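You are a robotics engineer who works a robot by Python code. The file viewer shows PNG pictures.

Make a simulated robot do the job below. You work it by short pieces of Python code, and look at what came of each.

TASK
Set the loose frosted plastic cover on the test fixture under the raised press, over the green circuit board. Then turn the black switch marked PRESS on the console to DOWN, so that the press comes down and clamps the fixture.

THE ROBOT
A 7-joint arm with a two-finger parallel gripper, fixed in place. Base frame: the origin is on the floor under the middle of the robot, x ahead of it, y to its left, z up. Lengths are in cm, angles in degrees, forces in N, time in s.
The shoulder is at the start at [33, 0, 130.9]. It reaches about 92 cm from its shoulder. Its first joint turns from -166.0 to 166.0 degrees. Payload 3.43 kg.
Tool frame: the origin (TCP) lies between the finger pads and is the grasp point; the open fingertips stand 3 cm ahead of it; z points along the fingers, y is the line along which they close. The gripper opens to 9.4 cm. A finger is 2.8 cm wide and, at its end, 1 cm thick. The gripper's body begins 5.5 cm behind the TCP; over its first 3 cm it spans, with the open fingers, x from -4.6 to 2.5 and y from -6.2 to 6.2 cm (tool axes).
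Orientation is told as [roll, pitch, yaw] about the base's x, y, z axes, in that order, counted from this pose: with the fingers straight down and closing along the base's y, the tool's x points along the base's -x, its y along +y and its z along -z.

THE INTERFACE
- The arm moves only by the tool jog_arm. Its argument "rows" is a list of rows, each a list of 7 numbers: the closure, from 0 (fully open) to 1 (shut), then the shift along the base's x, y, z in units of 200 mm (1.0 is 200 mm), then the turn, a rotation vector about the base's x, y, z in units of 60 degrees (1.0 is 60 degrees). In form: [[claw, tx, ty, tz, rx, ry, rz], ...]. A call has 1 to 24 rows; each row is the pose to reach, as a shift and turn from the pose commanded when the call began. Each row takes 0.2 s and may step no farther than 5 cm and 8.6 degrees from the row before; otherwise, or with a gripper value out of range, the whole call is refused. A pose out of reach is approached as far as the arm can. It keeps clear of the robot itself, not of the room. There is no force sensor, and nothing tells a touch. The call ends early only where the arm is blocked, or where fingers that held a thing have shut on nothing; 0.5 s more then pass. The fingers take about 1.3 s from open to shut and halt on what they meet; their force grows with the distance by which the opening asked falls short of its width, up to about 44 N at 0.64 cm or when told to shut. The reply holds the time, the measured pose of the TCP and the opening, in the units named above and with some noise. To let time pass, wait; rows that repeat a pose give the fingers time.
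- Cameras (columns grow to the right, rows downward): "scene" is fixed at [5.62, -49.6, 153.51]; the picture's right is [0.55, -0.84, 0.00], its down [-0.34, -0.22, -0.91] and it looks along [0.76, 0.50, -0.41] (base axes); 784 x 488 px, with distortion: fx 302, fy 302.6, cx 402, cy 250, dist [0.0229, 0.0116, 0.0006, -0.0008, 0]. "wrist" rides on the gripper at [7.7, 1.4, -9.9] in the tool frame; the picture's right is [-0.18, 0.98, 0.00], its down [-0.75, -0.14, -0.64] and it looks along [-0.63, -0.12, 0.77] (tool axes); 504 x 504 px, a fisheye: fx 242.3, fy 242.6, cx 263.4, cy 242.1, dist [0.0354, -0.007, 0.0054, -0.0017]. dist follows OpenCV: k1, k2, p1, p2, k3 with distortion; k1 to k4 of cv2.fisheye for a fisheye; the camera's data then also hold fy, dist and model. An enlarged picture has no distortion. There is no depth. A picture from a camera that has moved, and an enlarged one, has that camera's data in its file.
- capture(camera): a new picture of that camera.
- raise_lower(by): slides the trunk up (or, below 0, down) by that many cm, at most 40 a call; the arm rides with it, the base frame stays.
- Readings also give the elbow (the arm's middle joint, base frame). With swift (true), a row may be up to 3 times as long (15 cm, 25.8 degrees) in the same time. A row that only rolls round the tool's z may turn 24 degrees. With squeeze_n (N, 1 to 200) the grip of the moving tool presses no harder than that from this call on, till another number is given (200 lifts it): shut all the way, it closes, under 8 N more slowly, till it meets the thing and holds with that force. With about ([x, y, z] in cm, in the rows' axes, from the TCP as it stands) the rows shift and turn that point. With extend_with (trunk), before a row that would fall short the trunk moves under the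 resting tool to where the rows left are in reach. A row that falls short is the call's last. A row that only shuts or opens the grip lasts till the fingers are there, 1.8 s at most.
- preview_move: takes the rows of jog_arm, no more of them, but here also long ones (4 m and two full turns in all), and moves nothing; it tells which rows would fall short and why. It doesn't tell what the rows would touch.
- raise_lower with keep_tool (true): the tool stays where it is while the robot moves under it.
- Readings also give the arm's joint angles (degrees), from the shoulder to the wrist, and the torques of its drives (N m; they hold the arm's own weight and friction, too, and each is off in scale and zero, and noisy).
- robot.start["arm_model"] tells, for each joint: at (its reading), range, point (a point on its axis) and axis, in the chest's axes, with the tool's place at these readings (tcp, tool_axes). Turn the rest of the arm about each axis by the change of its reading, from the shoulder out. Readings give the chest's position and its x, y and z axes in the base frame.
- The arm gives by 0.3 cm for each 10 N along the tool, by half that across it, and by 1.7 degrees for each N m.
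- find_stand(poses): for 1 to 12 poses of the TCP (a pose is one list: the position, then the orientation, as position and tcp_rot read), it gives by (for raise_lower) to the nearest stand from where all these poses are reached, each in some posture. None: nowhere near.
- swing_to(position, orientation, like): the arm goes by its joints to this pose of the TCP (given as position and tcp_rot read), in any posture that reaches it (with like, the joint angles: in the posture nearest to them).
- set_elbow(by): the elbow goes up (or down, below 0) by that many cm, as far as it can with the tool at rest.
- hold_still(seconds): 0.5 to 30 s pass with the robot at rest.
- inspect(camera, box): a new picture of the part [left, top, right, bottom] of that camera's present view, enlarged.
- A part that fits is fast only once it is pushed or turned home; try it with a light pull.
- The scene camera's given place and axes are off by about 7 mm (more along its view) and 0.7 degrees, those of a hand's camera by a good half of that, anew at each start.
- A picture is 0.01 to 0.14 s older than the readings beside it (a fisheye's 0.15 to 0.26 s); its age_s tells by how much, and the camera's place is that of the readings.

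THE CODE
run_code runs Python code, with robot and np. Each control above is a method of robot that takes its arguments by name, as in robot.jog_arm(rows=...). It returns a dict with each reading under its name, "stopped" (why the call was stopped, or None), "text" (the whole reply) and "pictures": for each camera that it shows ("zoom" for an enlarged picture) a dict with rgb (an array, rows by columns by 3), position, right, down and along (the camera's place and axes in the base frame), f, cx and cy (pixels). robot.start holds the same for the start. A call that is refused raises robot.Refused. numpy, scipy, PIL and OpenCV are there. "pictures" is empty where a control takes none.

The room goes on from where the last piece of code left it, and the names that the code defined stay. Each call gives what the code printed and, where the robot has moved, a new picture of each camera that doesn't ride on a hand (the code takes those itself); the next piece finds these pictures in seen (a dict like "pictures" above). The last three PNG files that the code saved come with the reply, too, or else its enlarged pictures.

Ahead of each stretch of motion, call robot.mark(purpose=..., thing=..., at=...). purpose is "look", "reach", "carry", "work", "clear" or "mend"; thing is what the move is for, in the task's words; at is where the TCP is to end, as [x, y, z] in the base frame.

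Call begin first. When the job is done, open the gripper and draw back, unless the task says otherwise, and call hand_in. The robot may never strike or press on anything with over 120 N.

Request:
begin()

```text
The code runs in /workdir/runs/start0.
time_s: 0.0
position: [53.72, -9.99, 138.64]
tcp_rot: [0.0, 0.0, 0.0]
width: 9.39
joint angles: [-36.1, 107.2, 47.9, 121.9, -129.7, -112.8, -100.8]
joint torques: [1.14, 16.25, -7.24, -6.43, -1.17, -0.15, 0.19]
elbow: [62.77, 18.1, 144.45]
trunk travel left (down, up): [-50.4, 10.6]
chest position: [33.2, 0.01, 130.77]
chest axes: [[1.0, 0.0004, -0.0002], [-0.0004, 1.0, 0.0], [0.0002, 0.0, 1.0]]
at 0 s; pictures: scene
```

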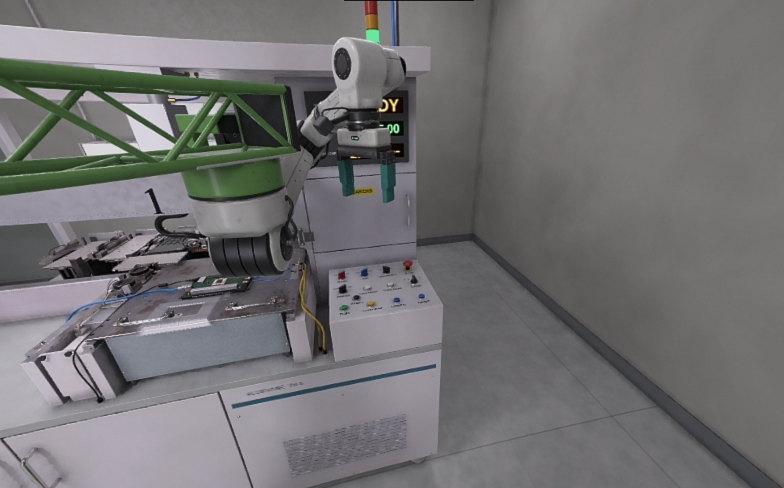

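```python
from PIL import Image
print(robot.start.keys())
print(robot.start['arm_model'])
def save(p,name,scale=1):
    im=Image.fromarray(p['rgb'])
    if scale!=1: im=im.resize((int(im.width*scale),int(im.height*scale)),Image.LANCZOS)
    im.save(name)
r=robot.capture(camera='wrist'); w0=r['pictures']['wrist']; save(w0,'w0.png',2)
print({k:v for k,v in w0.items() if k!='rgb'})
r=robot.inspect(camera='scene',box=[20,200,340,420]); z1=r['pictures']['zoom']; save(z1,'z1.png')
print({k:v for k,v in z1.items() if k!='rgb'}, z1['rgb'].shape)
r=robot.inspect(camera='scene',box=[320,245,450,335]); z2=r['pictures']['zoom']; save(z2,'z2.png')
```

```text
dict_keys(['stopped', 'text', 'time_s', 'position', 'tcp_rot', 'width', 'joint angles', 'joint torques', 'elbow', 'trunk travel left (down, up)', 'chest position', 'chest axes', 'pictures', 'arm_model'])
{'at': [-36.08, 107.2, 47.91, 121.88, -129.74, -112.8, -100.8], 'range': [[-164.0, 164.0], [-66.0, 124.0], [-147.0, 147.0], [2.0, 147.0], [-164.0, 164.0], [-115.0, 115.0], [-172.0, 172.0]], 'point': [[-0.03, -0.01, 10.03], [-0.02, -0.01, 0.03], [8.57, 6.26, 3.32], [29.65, 18.18, 13.4], [30.85, 9.02, 19.7], [20.64, -10.03, 28.37], [20.64, -10.03, 21.37]], 'axis': [[0.0002, 0.0, -1.0], [0.589, -0.8082, 0.0001], [0.772, 0.5626, 0.2958], [0.5722, -0.4125, -0.7088], [-0.1726, -0.9055, 0.3876], [-0.9823, 0.1872, -0.0001], [0.0, -0.0001, -1.0]], 'slides': [False, False, False, False, False, False, False], 'tcp': [20.64, -10.03, 7.87], 'tool_axes': [[-1.0, -0.0001, 0.0], [-0.0001, 1.0, -0.0001], [0.0, -0.0001, -1.0]]}
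{'position': array([ 45.96,  -8.51, 148.69]), 'right': array([ 1.826e-01,  9.832e-01, -7.000e-04]), 'down': array([ 0.7535, -0.1395,  0.6426]), 'along': array([ 0.6316, -0.1178, -0.7663]), 'f': 242.3, 'cx': 263.4, 'cy': 242.1, 'fy': 242.6, 'dist': array([ 0.0354, -0.007 ,  0.0054, -0.0017]), 'model': 'fisheye', 'age_s': 0.196}
{'position': array([  5.62, -49.6 , 153.51]), 'right': array([ 0.5465, -0.8374,  0.    ]), 'down': array([-0.3409, -0.2225, -0.9134]), 'along': array([ 0.7649,  0.4992, -0.4071]), 'f': 677.7, 'cx': 865.0, 'cy': 111.6, 'age_s': 0.046} (488, 784, 3)
at 0 s; pictures: w0.png, z1.png, z2.png
```

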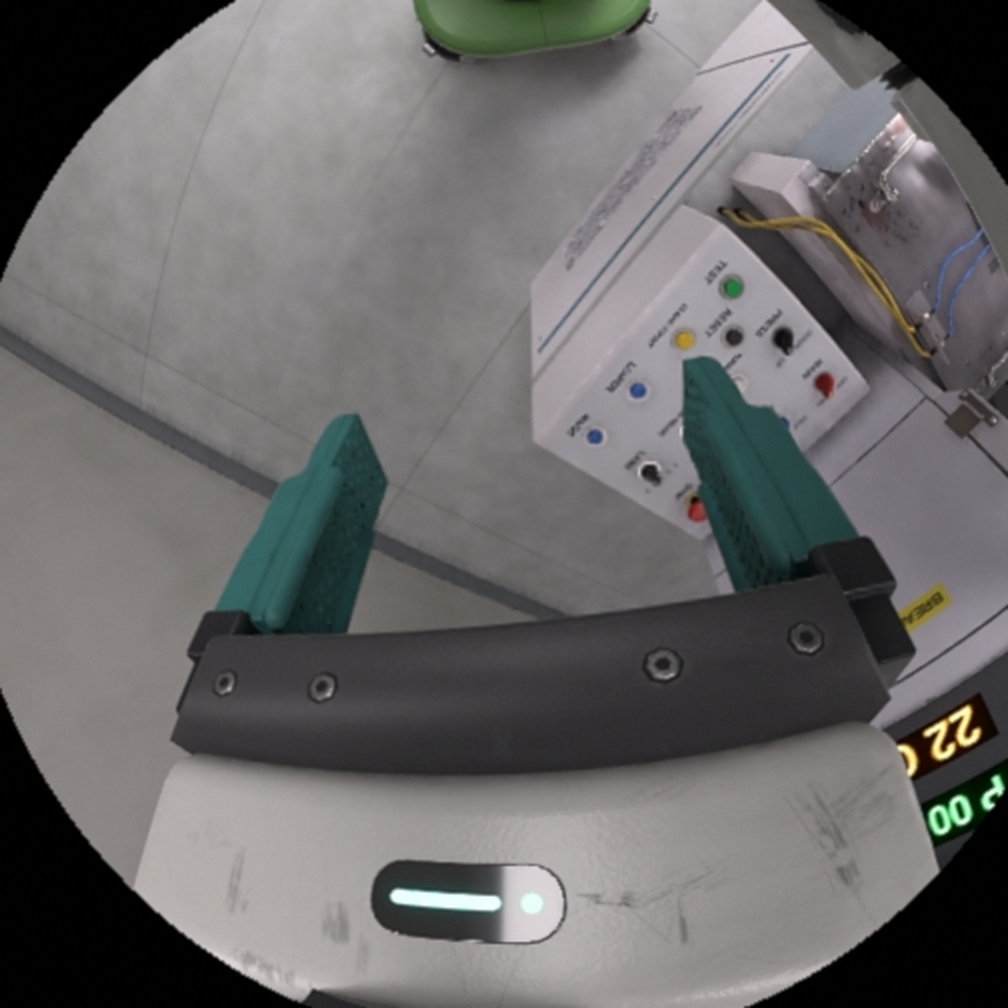

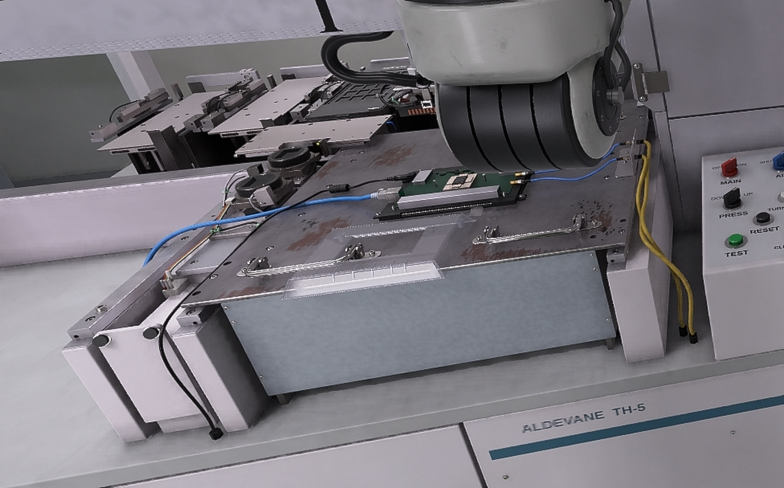

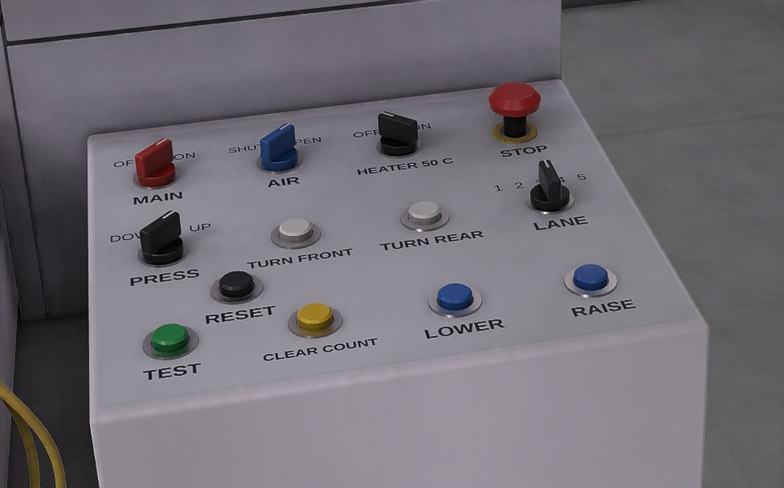

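```python
r=robot.inspect(camera='scene',box=[120,265,260,352]); z3=r['pictures']['zoom']; save(z3,'z1.png',2)
r=robot.inspect(camera='scene',box=[0,20,400,300]); z4=r['pictures']['zoom']; save(z4,'z2.png',2)
r=robot.capture(camera='scene'); s0=r['pictures']['scene']; save(s0,'s0.png',2)
```

```text
at 0 s; pictures: z1.png, z2.png, s0.png
```

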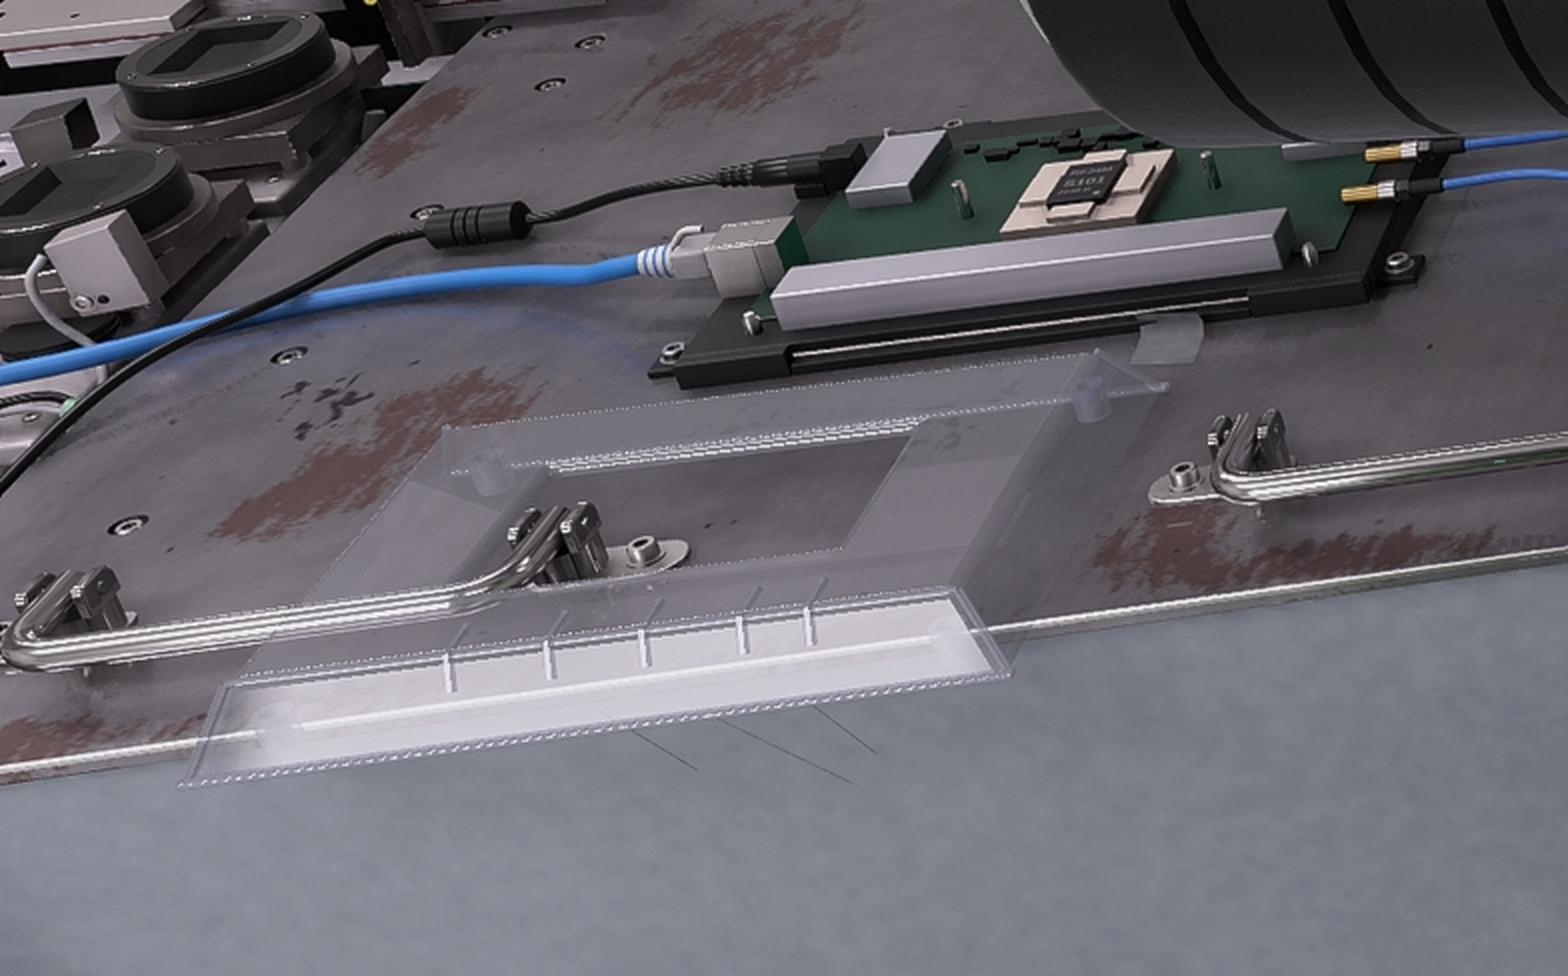

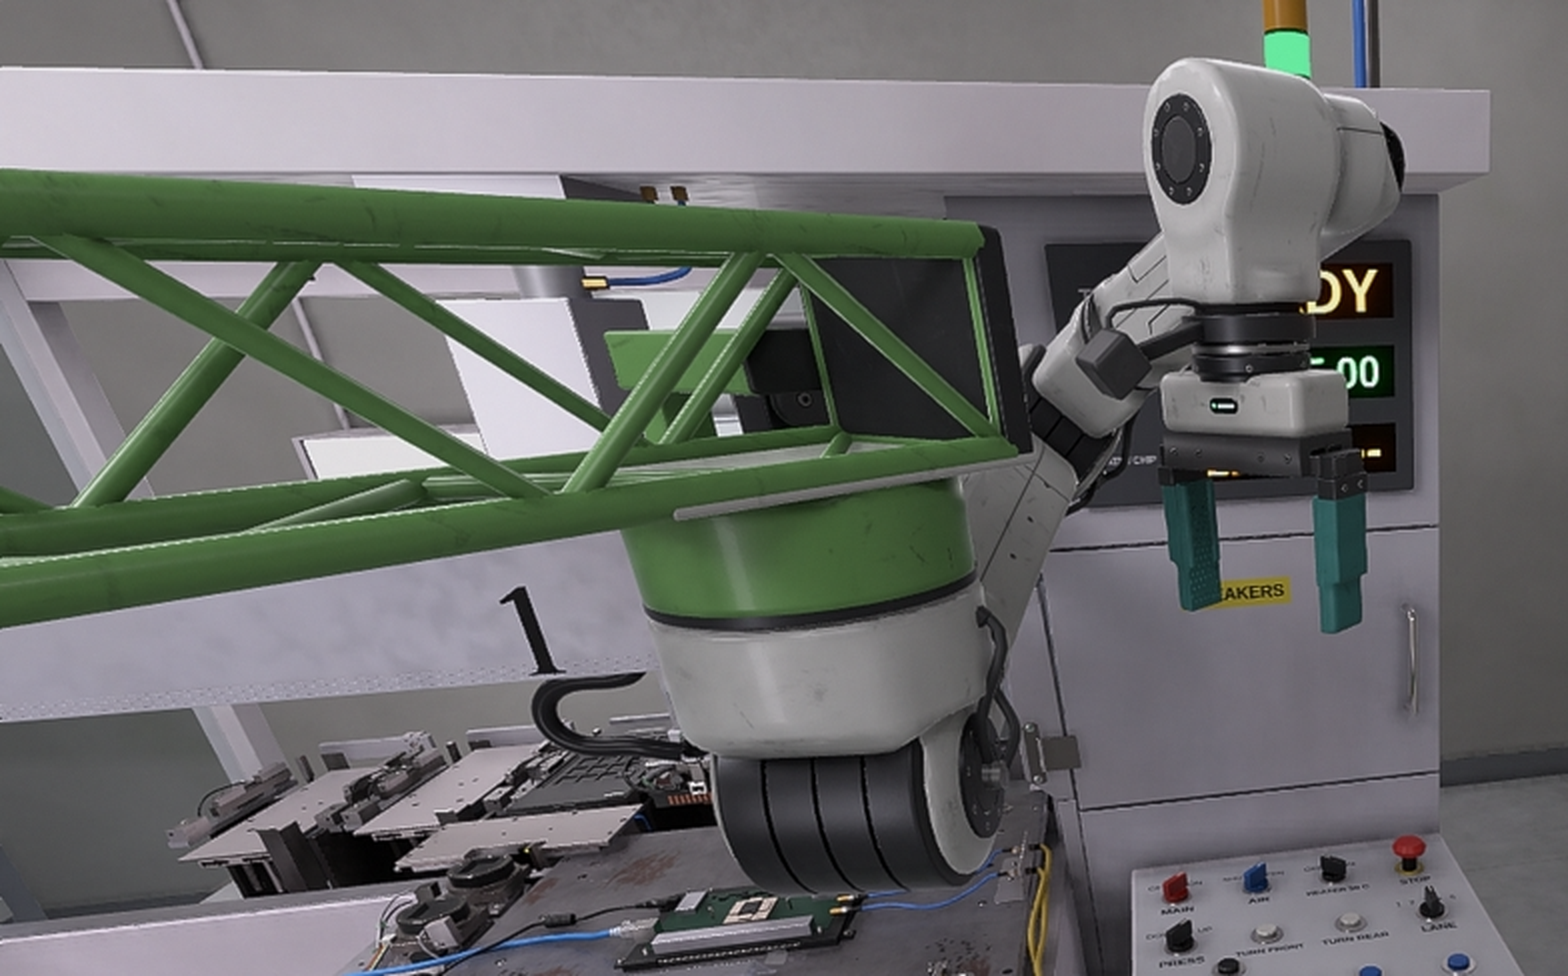

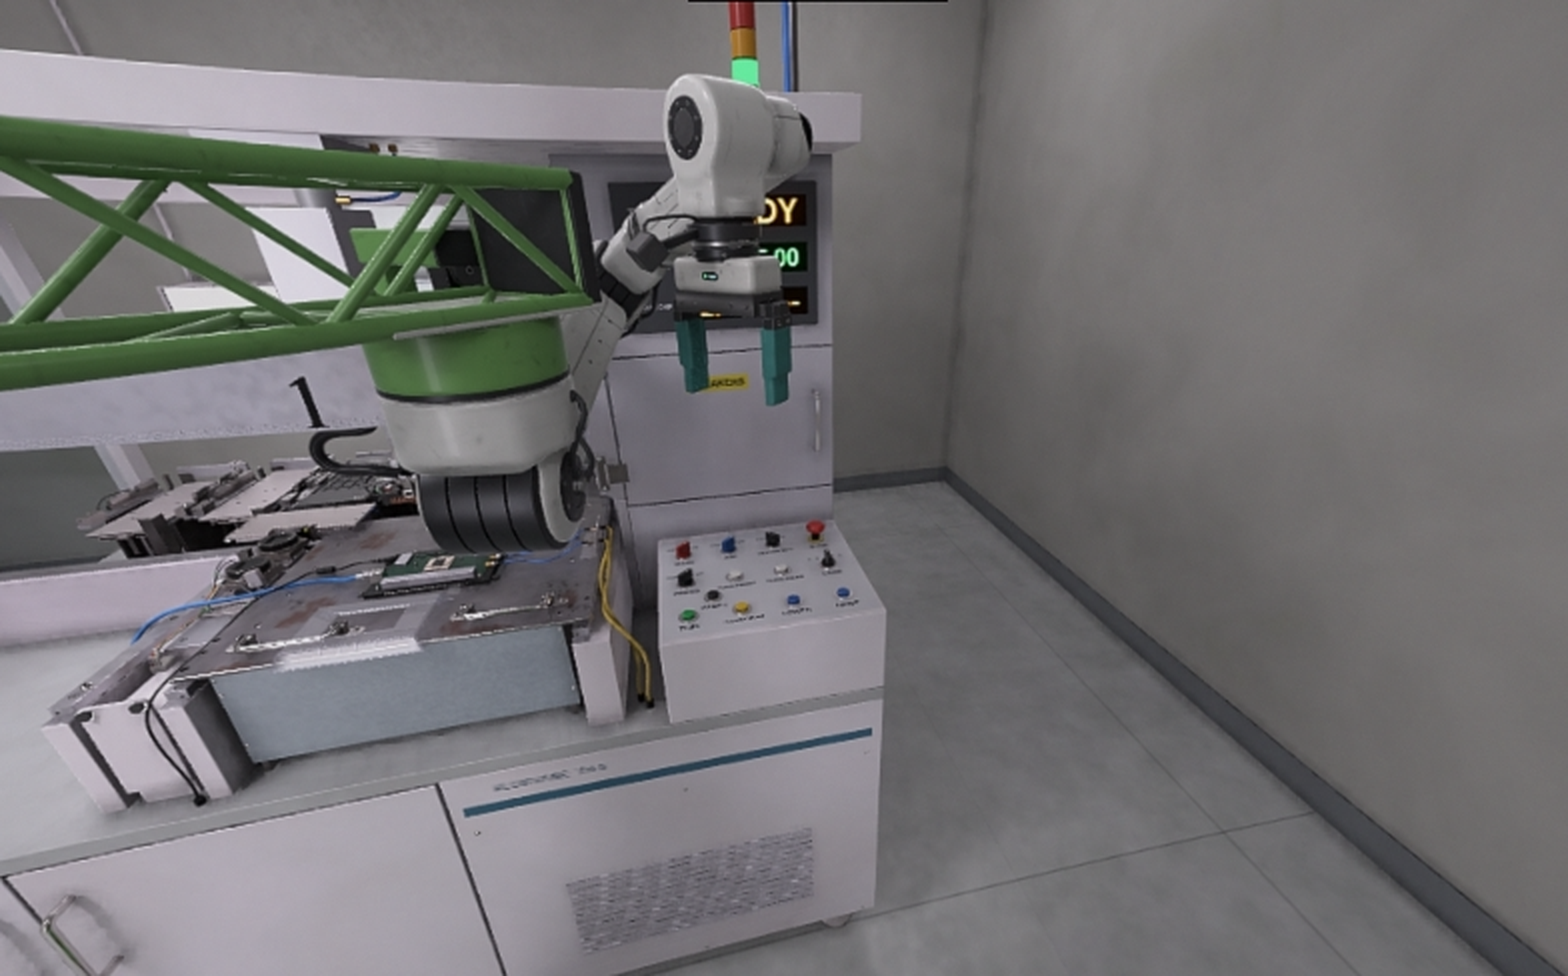

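```python
import cv2
def ray(p,u,v):
    if 'dist' in p and p.get('dist') is not None:
        K=np.array([[p['f'],0,p['cx']],[0,p.get('fy',p['f']),p['cy']],[0,0,1.]])
        pt=np.array([[[u,v]]],float)
        if p.get('model')=='fisheye':
            xd=(u-p['cx'])/p['f']; yd=(v-p['cy'])/p['fy']; td=np.hypot(xd,yd); t=td; k=p['dist']
            for _ in range(20): t=td/(1+k[0]*t**2+k[1]*t**4+k[2]*t**6+k[3]*t**8)
            c=np.array([xd/td*np.sin(t),yd/td*np.sin(t),np.cos(t)])
        else:
            x,y=cv2.undistortPoints(pt,K,np.array(p['dist'],float))[0,0]; c=np.array([x,y,1])
    else:
        c=np.array([(u-p['cx'])/p['f'],(v-p['cy'])/p.get('fy',p['f']),1])
    d=c[0]*np.array(p['right'])+c[1]*np.array(p['down'])+c[2]*np.array(p['along'])
    return np.array(p['position'],float),d/np.linalg.norm(d)
def proj(p,X):
    d=np.array(X,float)-p['position']; c=np.array([d@p['right'],d@p['down'],d@p['along']])
    if p.get('dist') is not None:
        if p.get('model')=='fisheye':
            rr=np.hypot(c[0],c[1]); t=np.arctan2(rr,c[2]); k=p['dist']; td=t*(1+k[0]*t**2+k[1]*t**4+k[2]*t**6+k[3]*t**8)
            return np.array([p['cx']+p['f']*td*c[0]/rr,p['cy']+p['fy']*td*c[1]/rr])
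        K=np.array([[p['f'],0,p['cx']],[0,p.get('fy',p['f']),p['cy']],[0,0,1.]])
        return cv2.projectPoints(c[None],np.zeros(3),np.zeros(3),K,np.array(p['dist'],float))[0][0,0]
    return np.array([p['cx']+p['f']*c[0]/c[2],p['cy']+p.get('fy',p['f'])*c[1]/c[2]])
def tri(*obs):
    A=np.zeros((3,3));b=np.zeros(3);R=[]
    for p,u,v in obs:
        o,d=ray(p,u,v);M=np.eye(3)-np.outer(d,d);A+=M;b+=M@o;R.append((o,M))
    X=np.linalg.solve(A,b)
    return X.round(2),[round(float(np.linalg.norm(M@(X-o))),2) for o,M in R]
def onz(p,u,v,z):
    o,d=ray(p,u,v);return (o+d*(z-o[2])/d[2]).round(2)
def insp(cam,box,name,sc=2):
    p=robot.inspect(camera=cam,box=box)['pictures']['zoom']; save(p,name,sc); print(name,p['rgb'].shape); return p
wz1=insp('wrist',[360,30,500,190],'a.png')
wz2=insp('wrist',[280,110,440,270],'b.png')
z5=insp('scene',[130,290,230,345],'c.png')
```

```text
a.png (504, 504, 3)
b.png (504, 504, 3)
c.png (488, 784, 3)
at 0 s; pictures: a.png, b.png, c.png
```

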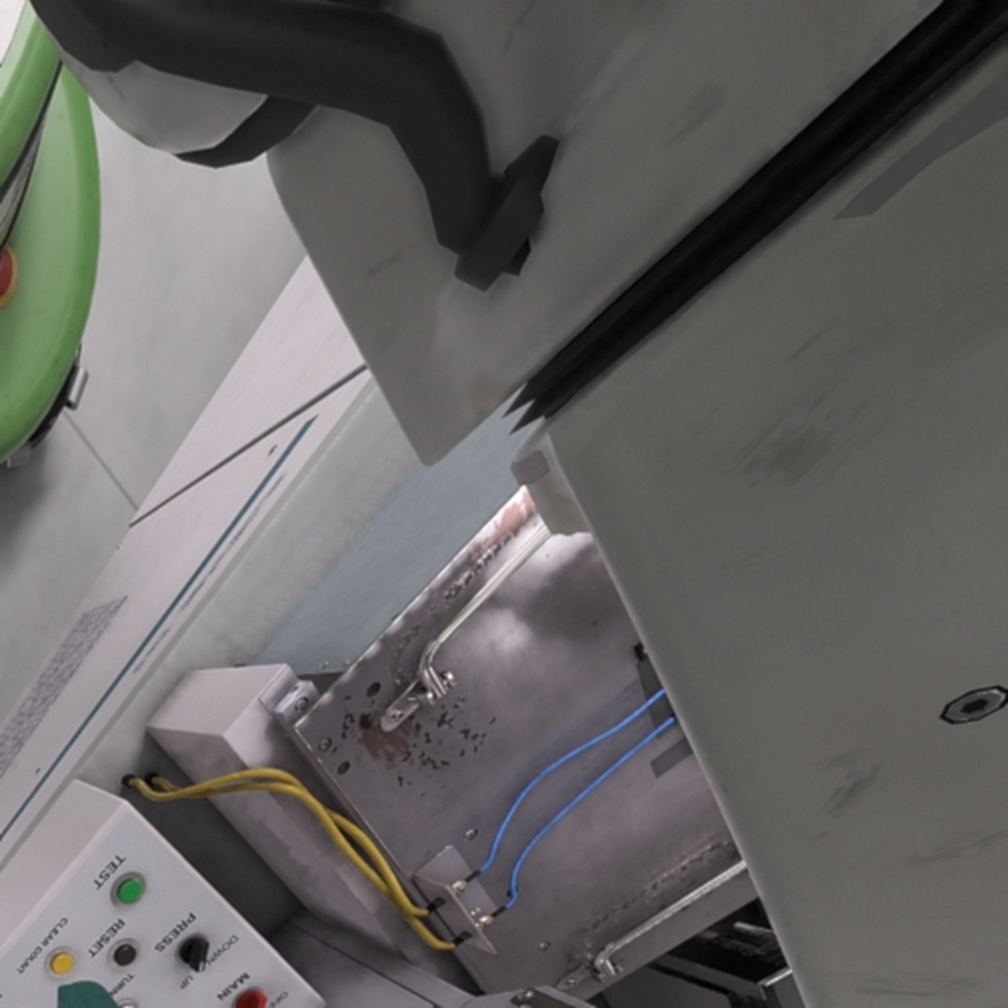

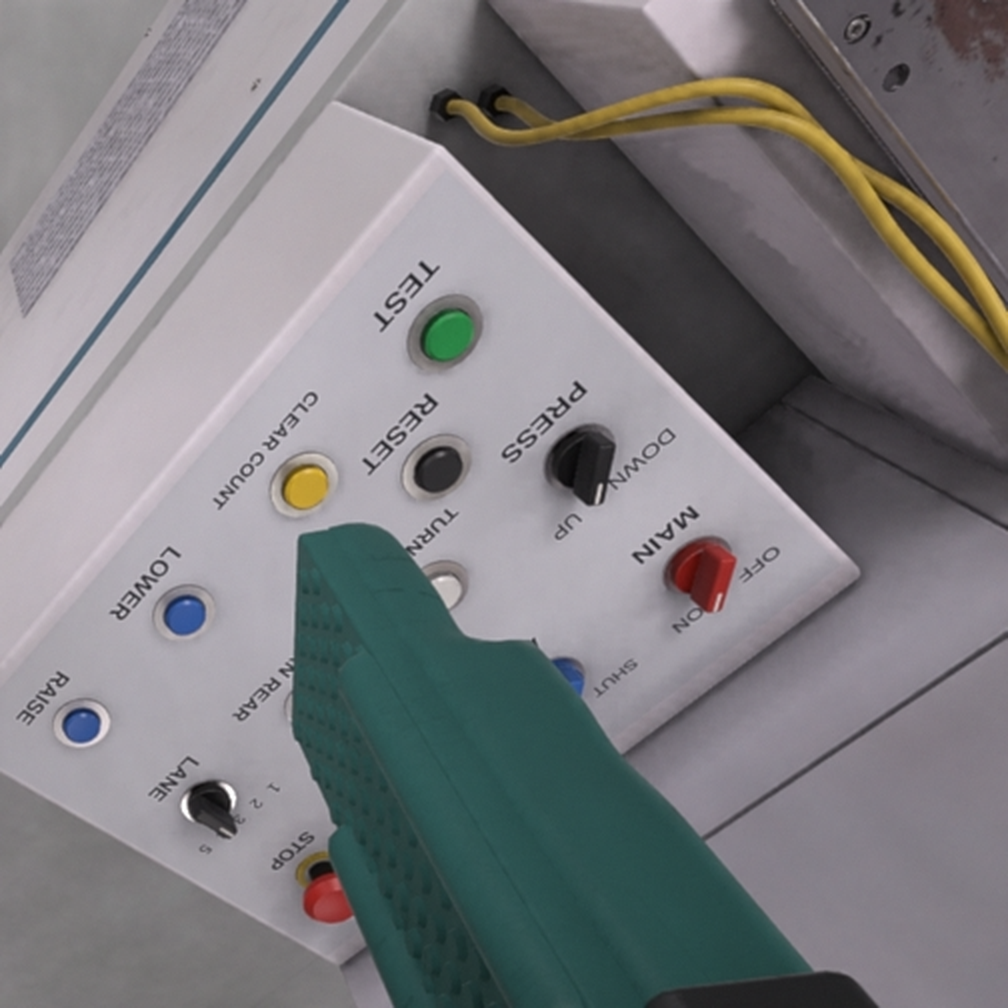

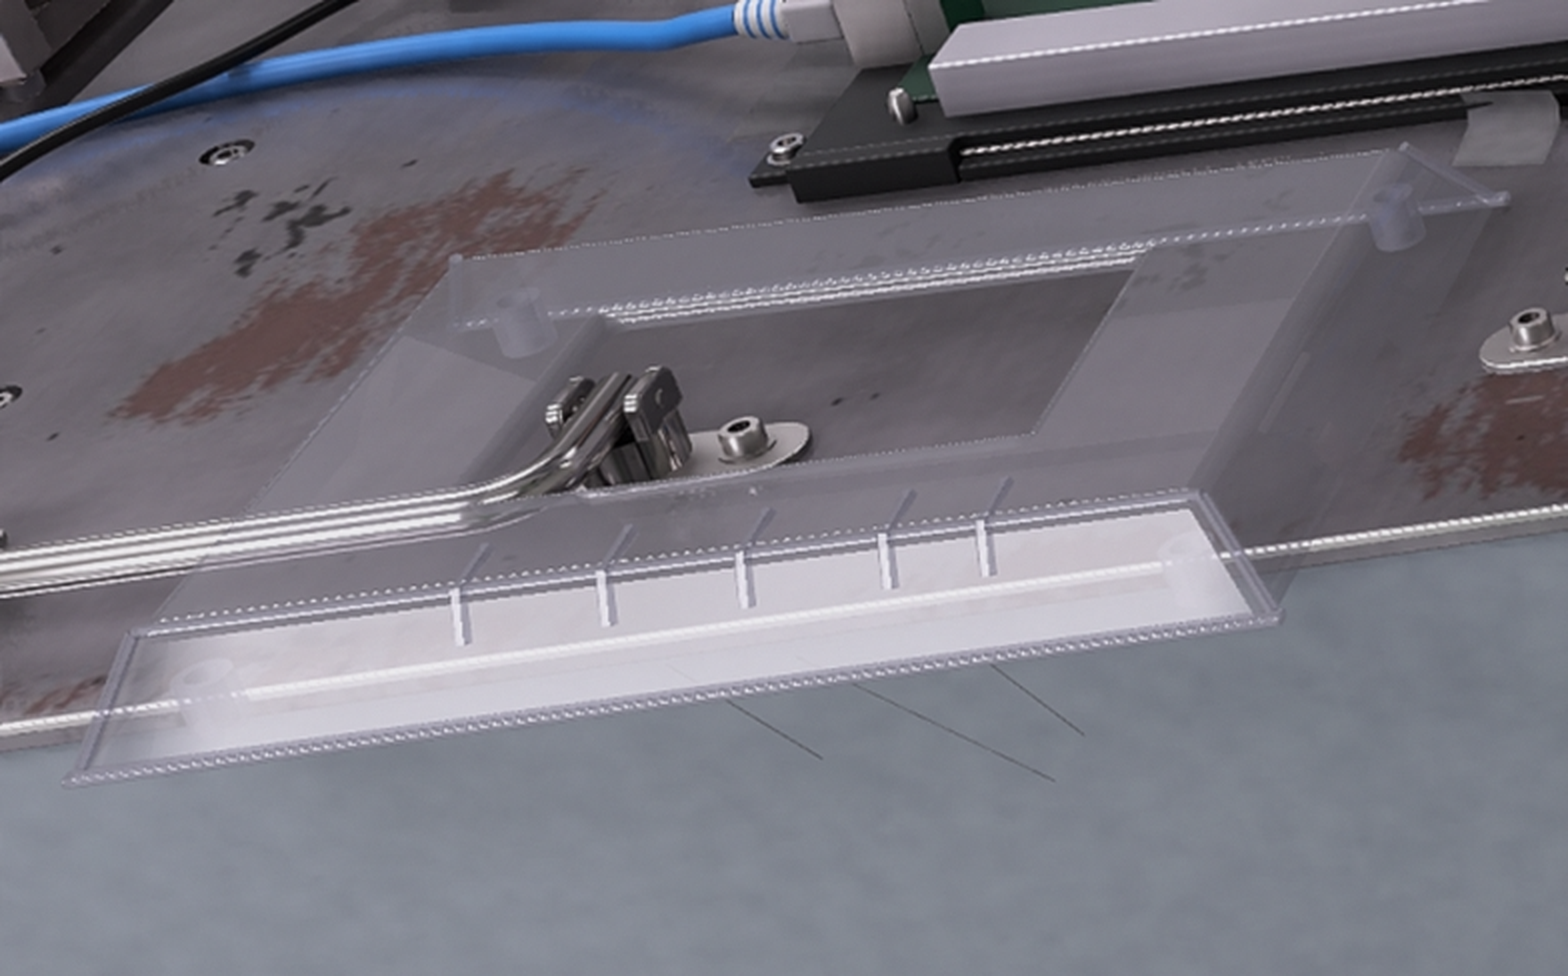

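```python
B={'TEST':((169,335),(449,335)),'CLEAR':((314,313),(306,487)),'LOWER':((455,293),(185,616)),'RAISE':((590,274),(81,726)),'RESET':((236,280),(440,469)),
'PRESSmark':((170,214.5),(600,492)),'MAINmark':((163,141),(718,600)),'cFL':((94,412),(441,150)),'cBL':((89,136),(858,573))}
P={}
for k,(a,b) in B.items():
    P[k],e=tri((z2,*a),(wz2,b[0]/2,b[1]/2)); print(k,P[k],e)
z6=insp('scene',[220,255,330,325],'a.png')
wz3=insp('wrist',[400,65,470,135],'b.png')
z7=insp('scene',[170,262,270,312],'c.png')
```

```text
TEST [64.96 12.05 95.93] [0.13, 0.13]
CLEAR [70.93  5.75 96.41] [0.24, 0.24]
LOWER [77.02 -0.42 96.62] [0.38, 0.38]
RAISE [83.05 -6.55 96.82] [0.48, 0.48]
RESET [71.1  12.1  96.49] [0.19, 0.19]
PRESSmark [72.76 19.01 98.24] [0.14, 0.14]
MAINmark [79.42 25.74 98.79] [0.06, 0.06]
cFL [57.57 11.04 95.35] [0.19, 0.19]
cBL [80.77 34.48 96.08] [0.14, 0.14]
a.png (488, 784, 3)
b.png (504, 504, 3)
c.png (488, 784, 3)
at 0 s; pictures: a.png, b.png, c.png
```

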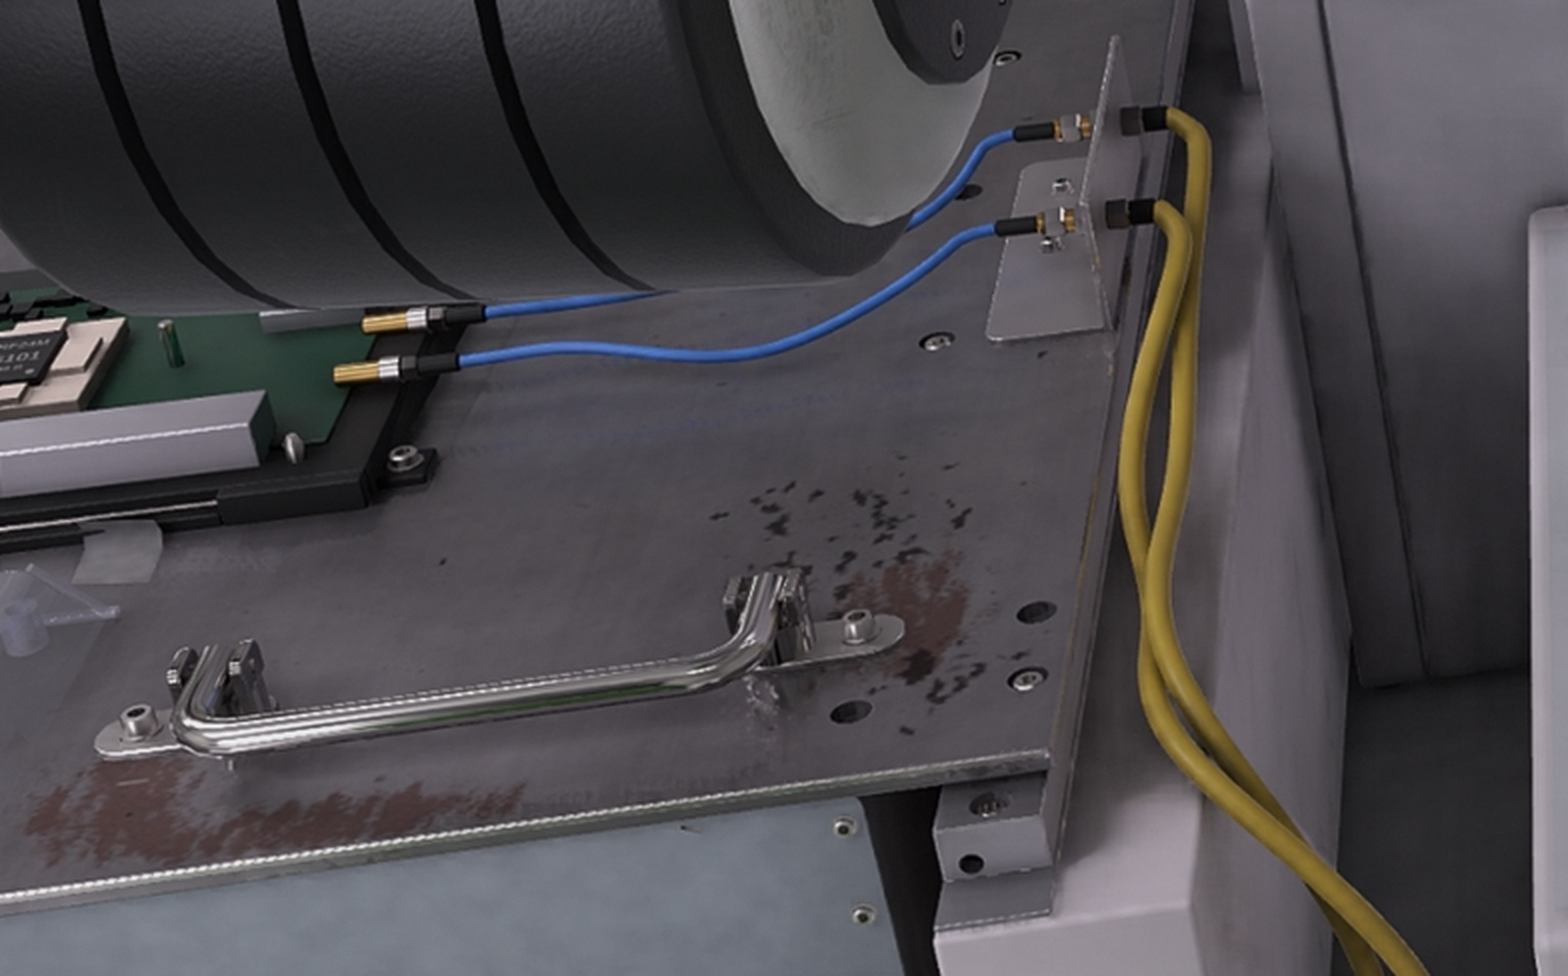

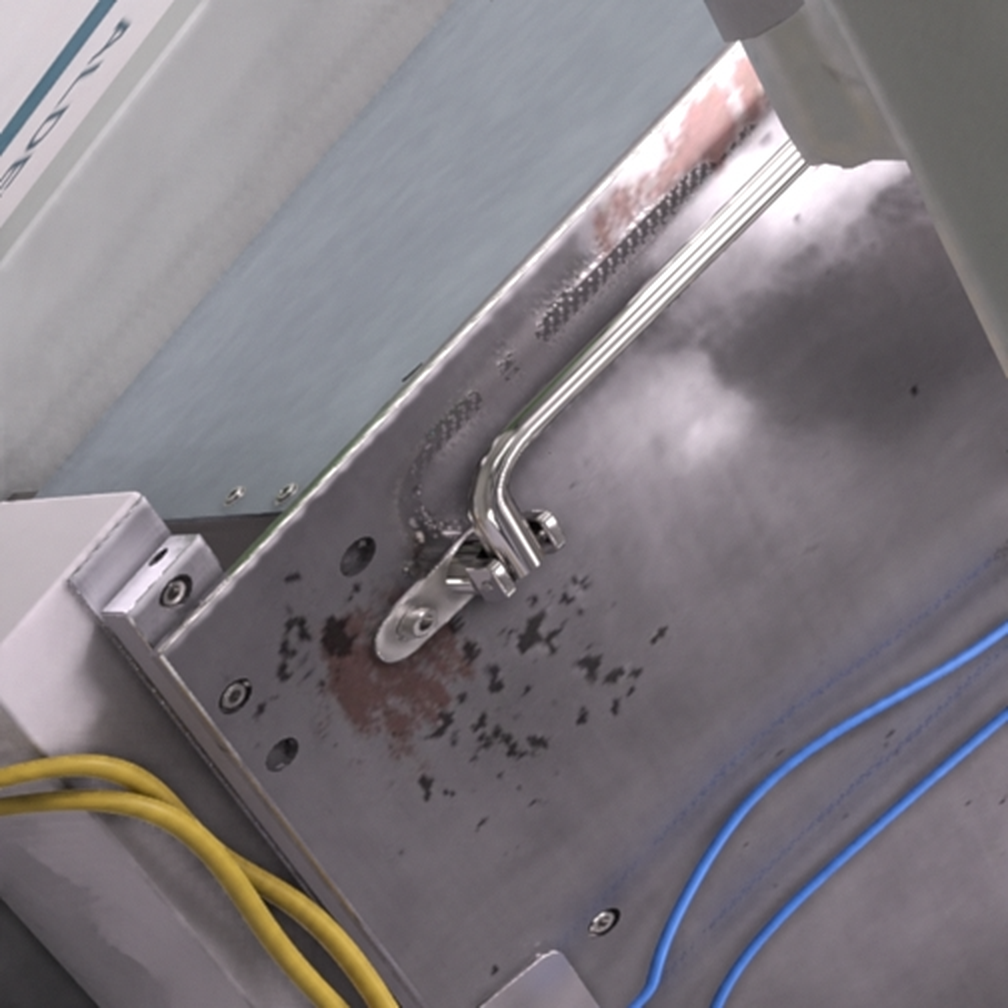

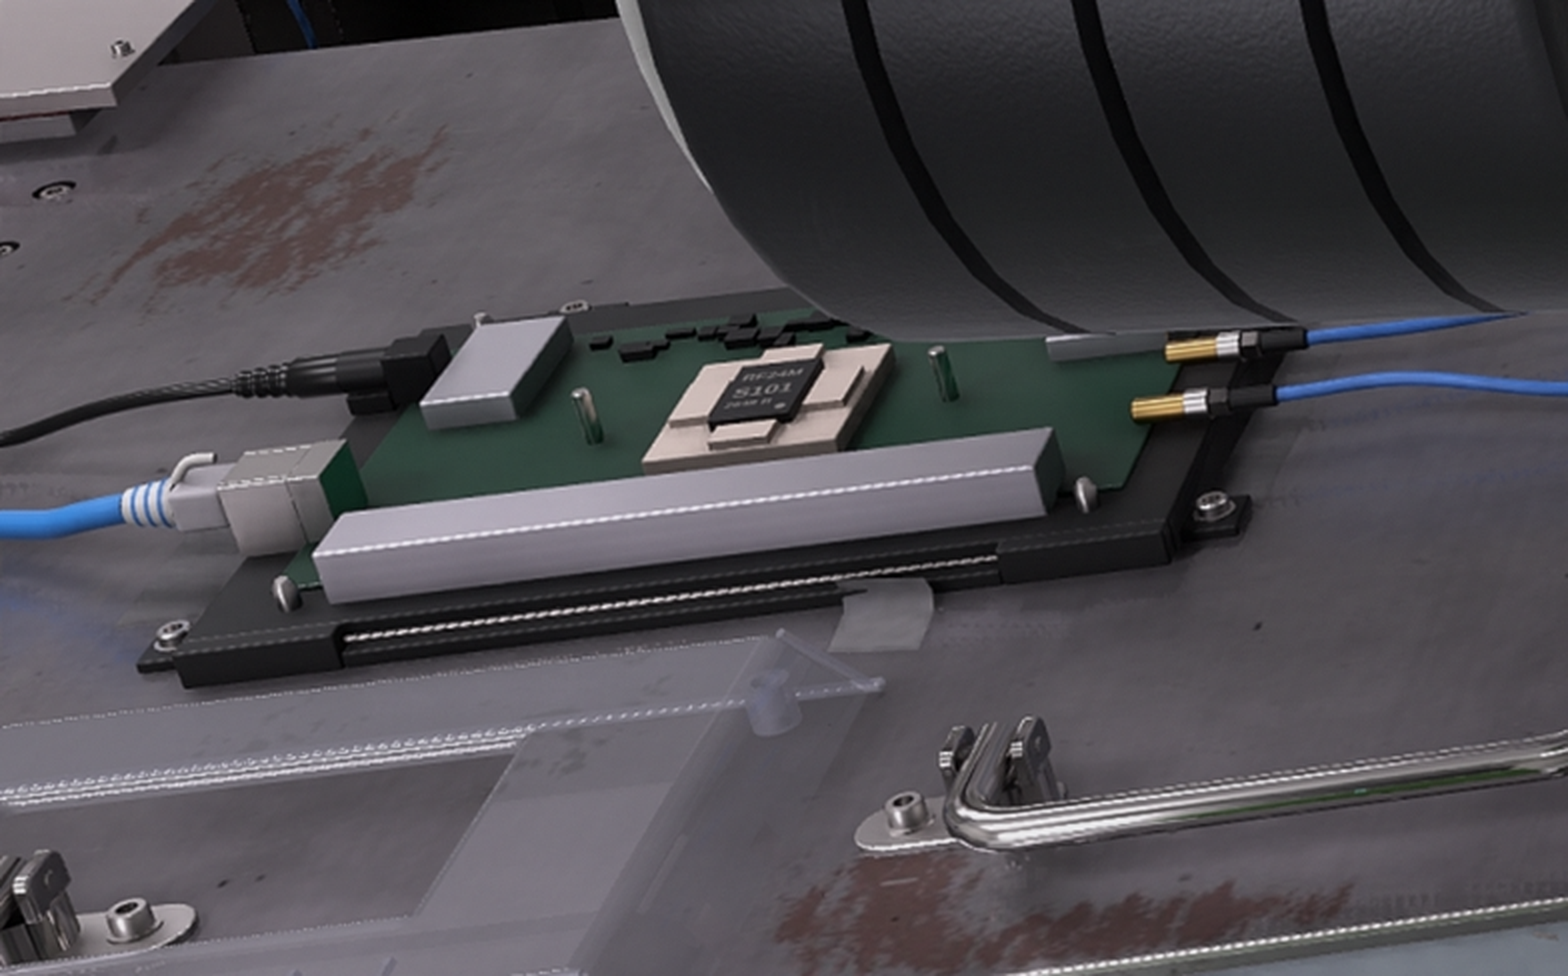

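```python
Q={'screw':((1027,679),(235,696)),'h1':((1036,611),(283,753)),'h2':((851,711),(357,556)),'screw2':((937,341),(603,922)),'corner':((1048,750),(161,650)),'dot':((442,562),(914,390)),'hscrew':((858,615),(425,623))}
for k,(a,b) in Q.items():
    P[k],e=tri((z6,a[0]/2,a[1]/2),(wz3,b[0]/2,b[1]/2)); print(k,P[k],e)
zp=np.mean([P[k][2] for k in ['screw','h1','h2','screw2','dot']]); print(zp)
e1=onz(z6,1048/2,750/2,zp); e2=onz(z5,0,728/2,zp); print(e1,e2,np.degrees(np.arctan2(*(e1-e2)[1::-1])))
for n,(u,v) in {'pinFL':(286,608),'pinFR':(1087,510),'pinBL':(482,335)}.items(): print(n,onz(z7,u/2,v/2,zp+1.2))
for n,(u,v) in {'FL':(186,687),'FR':(1170,562)}.items(): print(n,onz(z7,u/2,v/2,zp))
for h in [0,1,2,3,4]:
    print(h,[onz(z5,u/2,v/2,zp+h)[:2] for u,v in [(68,783),(1280,620),(1505,200),(462,325)]])
    print('  ',[onz(z5,u/2,v/2,zp+h)[:2] for u,v in [(215,720),(1200,595),(1398,240),(528,345)]])
```

```text
screw [55.77 25.39 97.44] [0.04, 0.04]
h1 [57.6  27.3  97.63] [0.05, 0.05]
h2 [52.8  27.85 97.33] [0.06, 0.06]
screw2 [64.72 39.95 97.64] [0.18, 0.18]
corner [54.14 22.71 97.45] [0.01, 0.01]
dot [51.77 42.27 96.85] [0.14, 0.14]
hscrew [54.74 29.95 98.12] [0.08, 0.08]
97.378
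[54.21 22.79 97.38] [22.4  51.59 97.38] -42.15692581025976
pinFL [39.71 57.17 98.58]
pinFR [51.04 46.96 98.58]
pinBL [47.86 65.92 98.58]
FL [37.85 57.98 97.38]
FR [51.78 45.52 97.38]
0 [array([22.46, 48.87]), array([36.06, 36.07]), array([45.7 , 46.03]), array([32.16, 58.73])]
   [array([24.52, 48.73]), array([35.65, 38.  ]), array([43.73, 46.4 ]), array([32.56, 56.89])]
1 [array([22.16, 47.11]), array([35.52, 34.54]), array([44.98, 44.33]), array([31.68, 56.8 ])]
   [array([24.19, 46.97]), array([35.12, 36.44]), array([43.05, 44.69]), array([32.08, 55.  ])]
2 [array([21.86, 45.36]), array([34.98, 33.02]), array([44.27, 42.63]), array([31.21, 54.87])]
   [array([23.85, 45.22]), array([34.58, 34.88]), array([42.37, 42.98]), array([31.6, 53.1])]
3 [array([21.56, 43.6 ]), array([34.44, 31.49]), array([43.56, 40.92]), array([30.74, 52.94])]
   [array([23.51, 43.47]), array([34.05, 33.32]), array([41.69, 41.27]), array([31.12, 51.2 ])]
4 [array([21.26, 41.85]), array([33.89, 29.96]), array([42.84, 39.22]), array([30.26, 51.01])]
   [array([23.18, 41.72]), array([33.51, 31.76]), array([41.01, 39.56]), array([30.64, 49.31])]
at 0 s; pictures: none, as the robot has not moved
```

```python
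z8=insp('scene',[0,140,200,290],'a.png')
z9=insp('scene',[60,50,260,175],'b.png')
z10=insp('scene',[240,170,400,290],'c.png')
```

```text
a.png (488, 784, 3)
b.png (488, 784, 3)
c.png (488, 784, 3)
at 0 s; pictures: a.png, b.png, c.png
```

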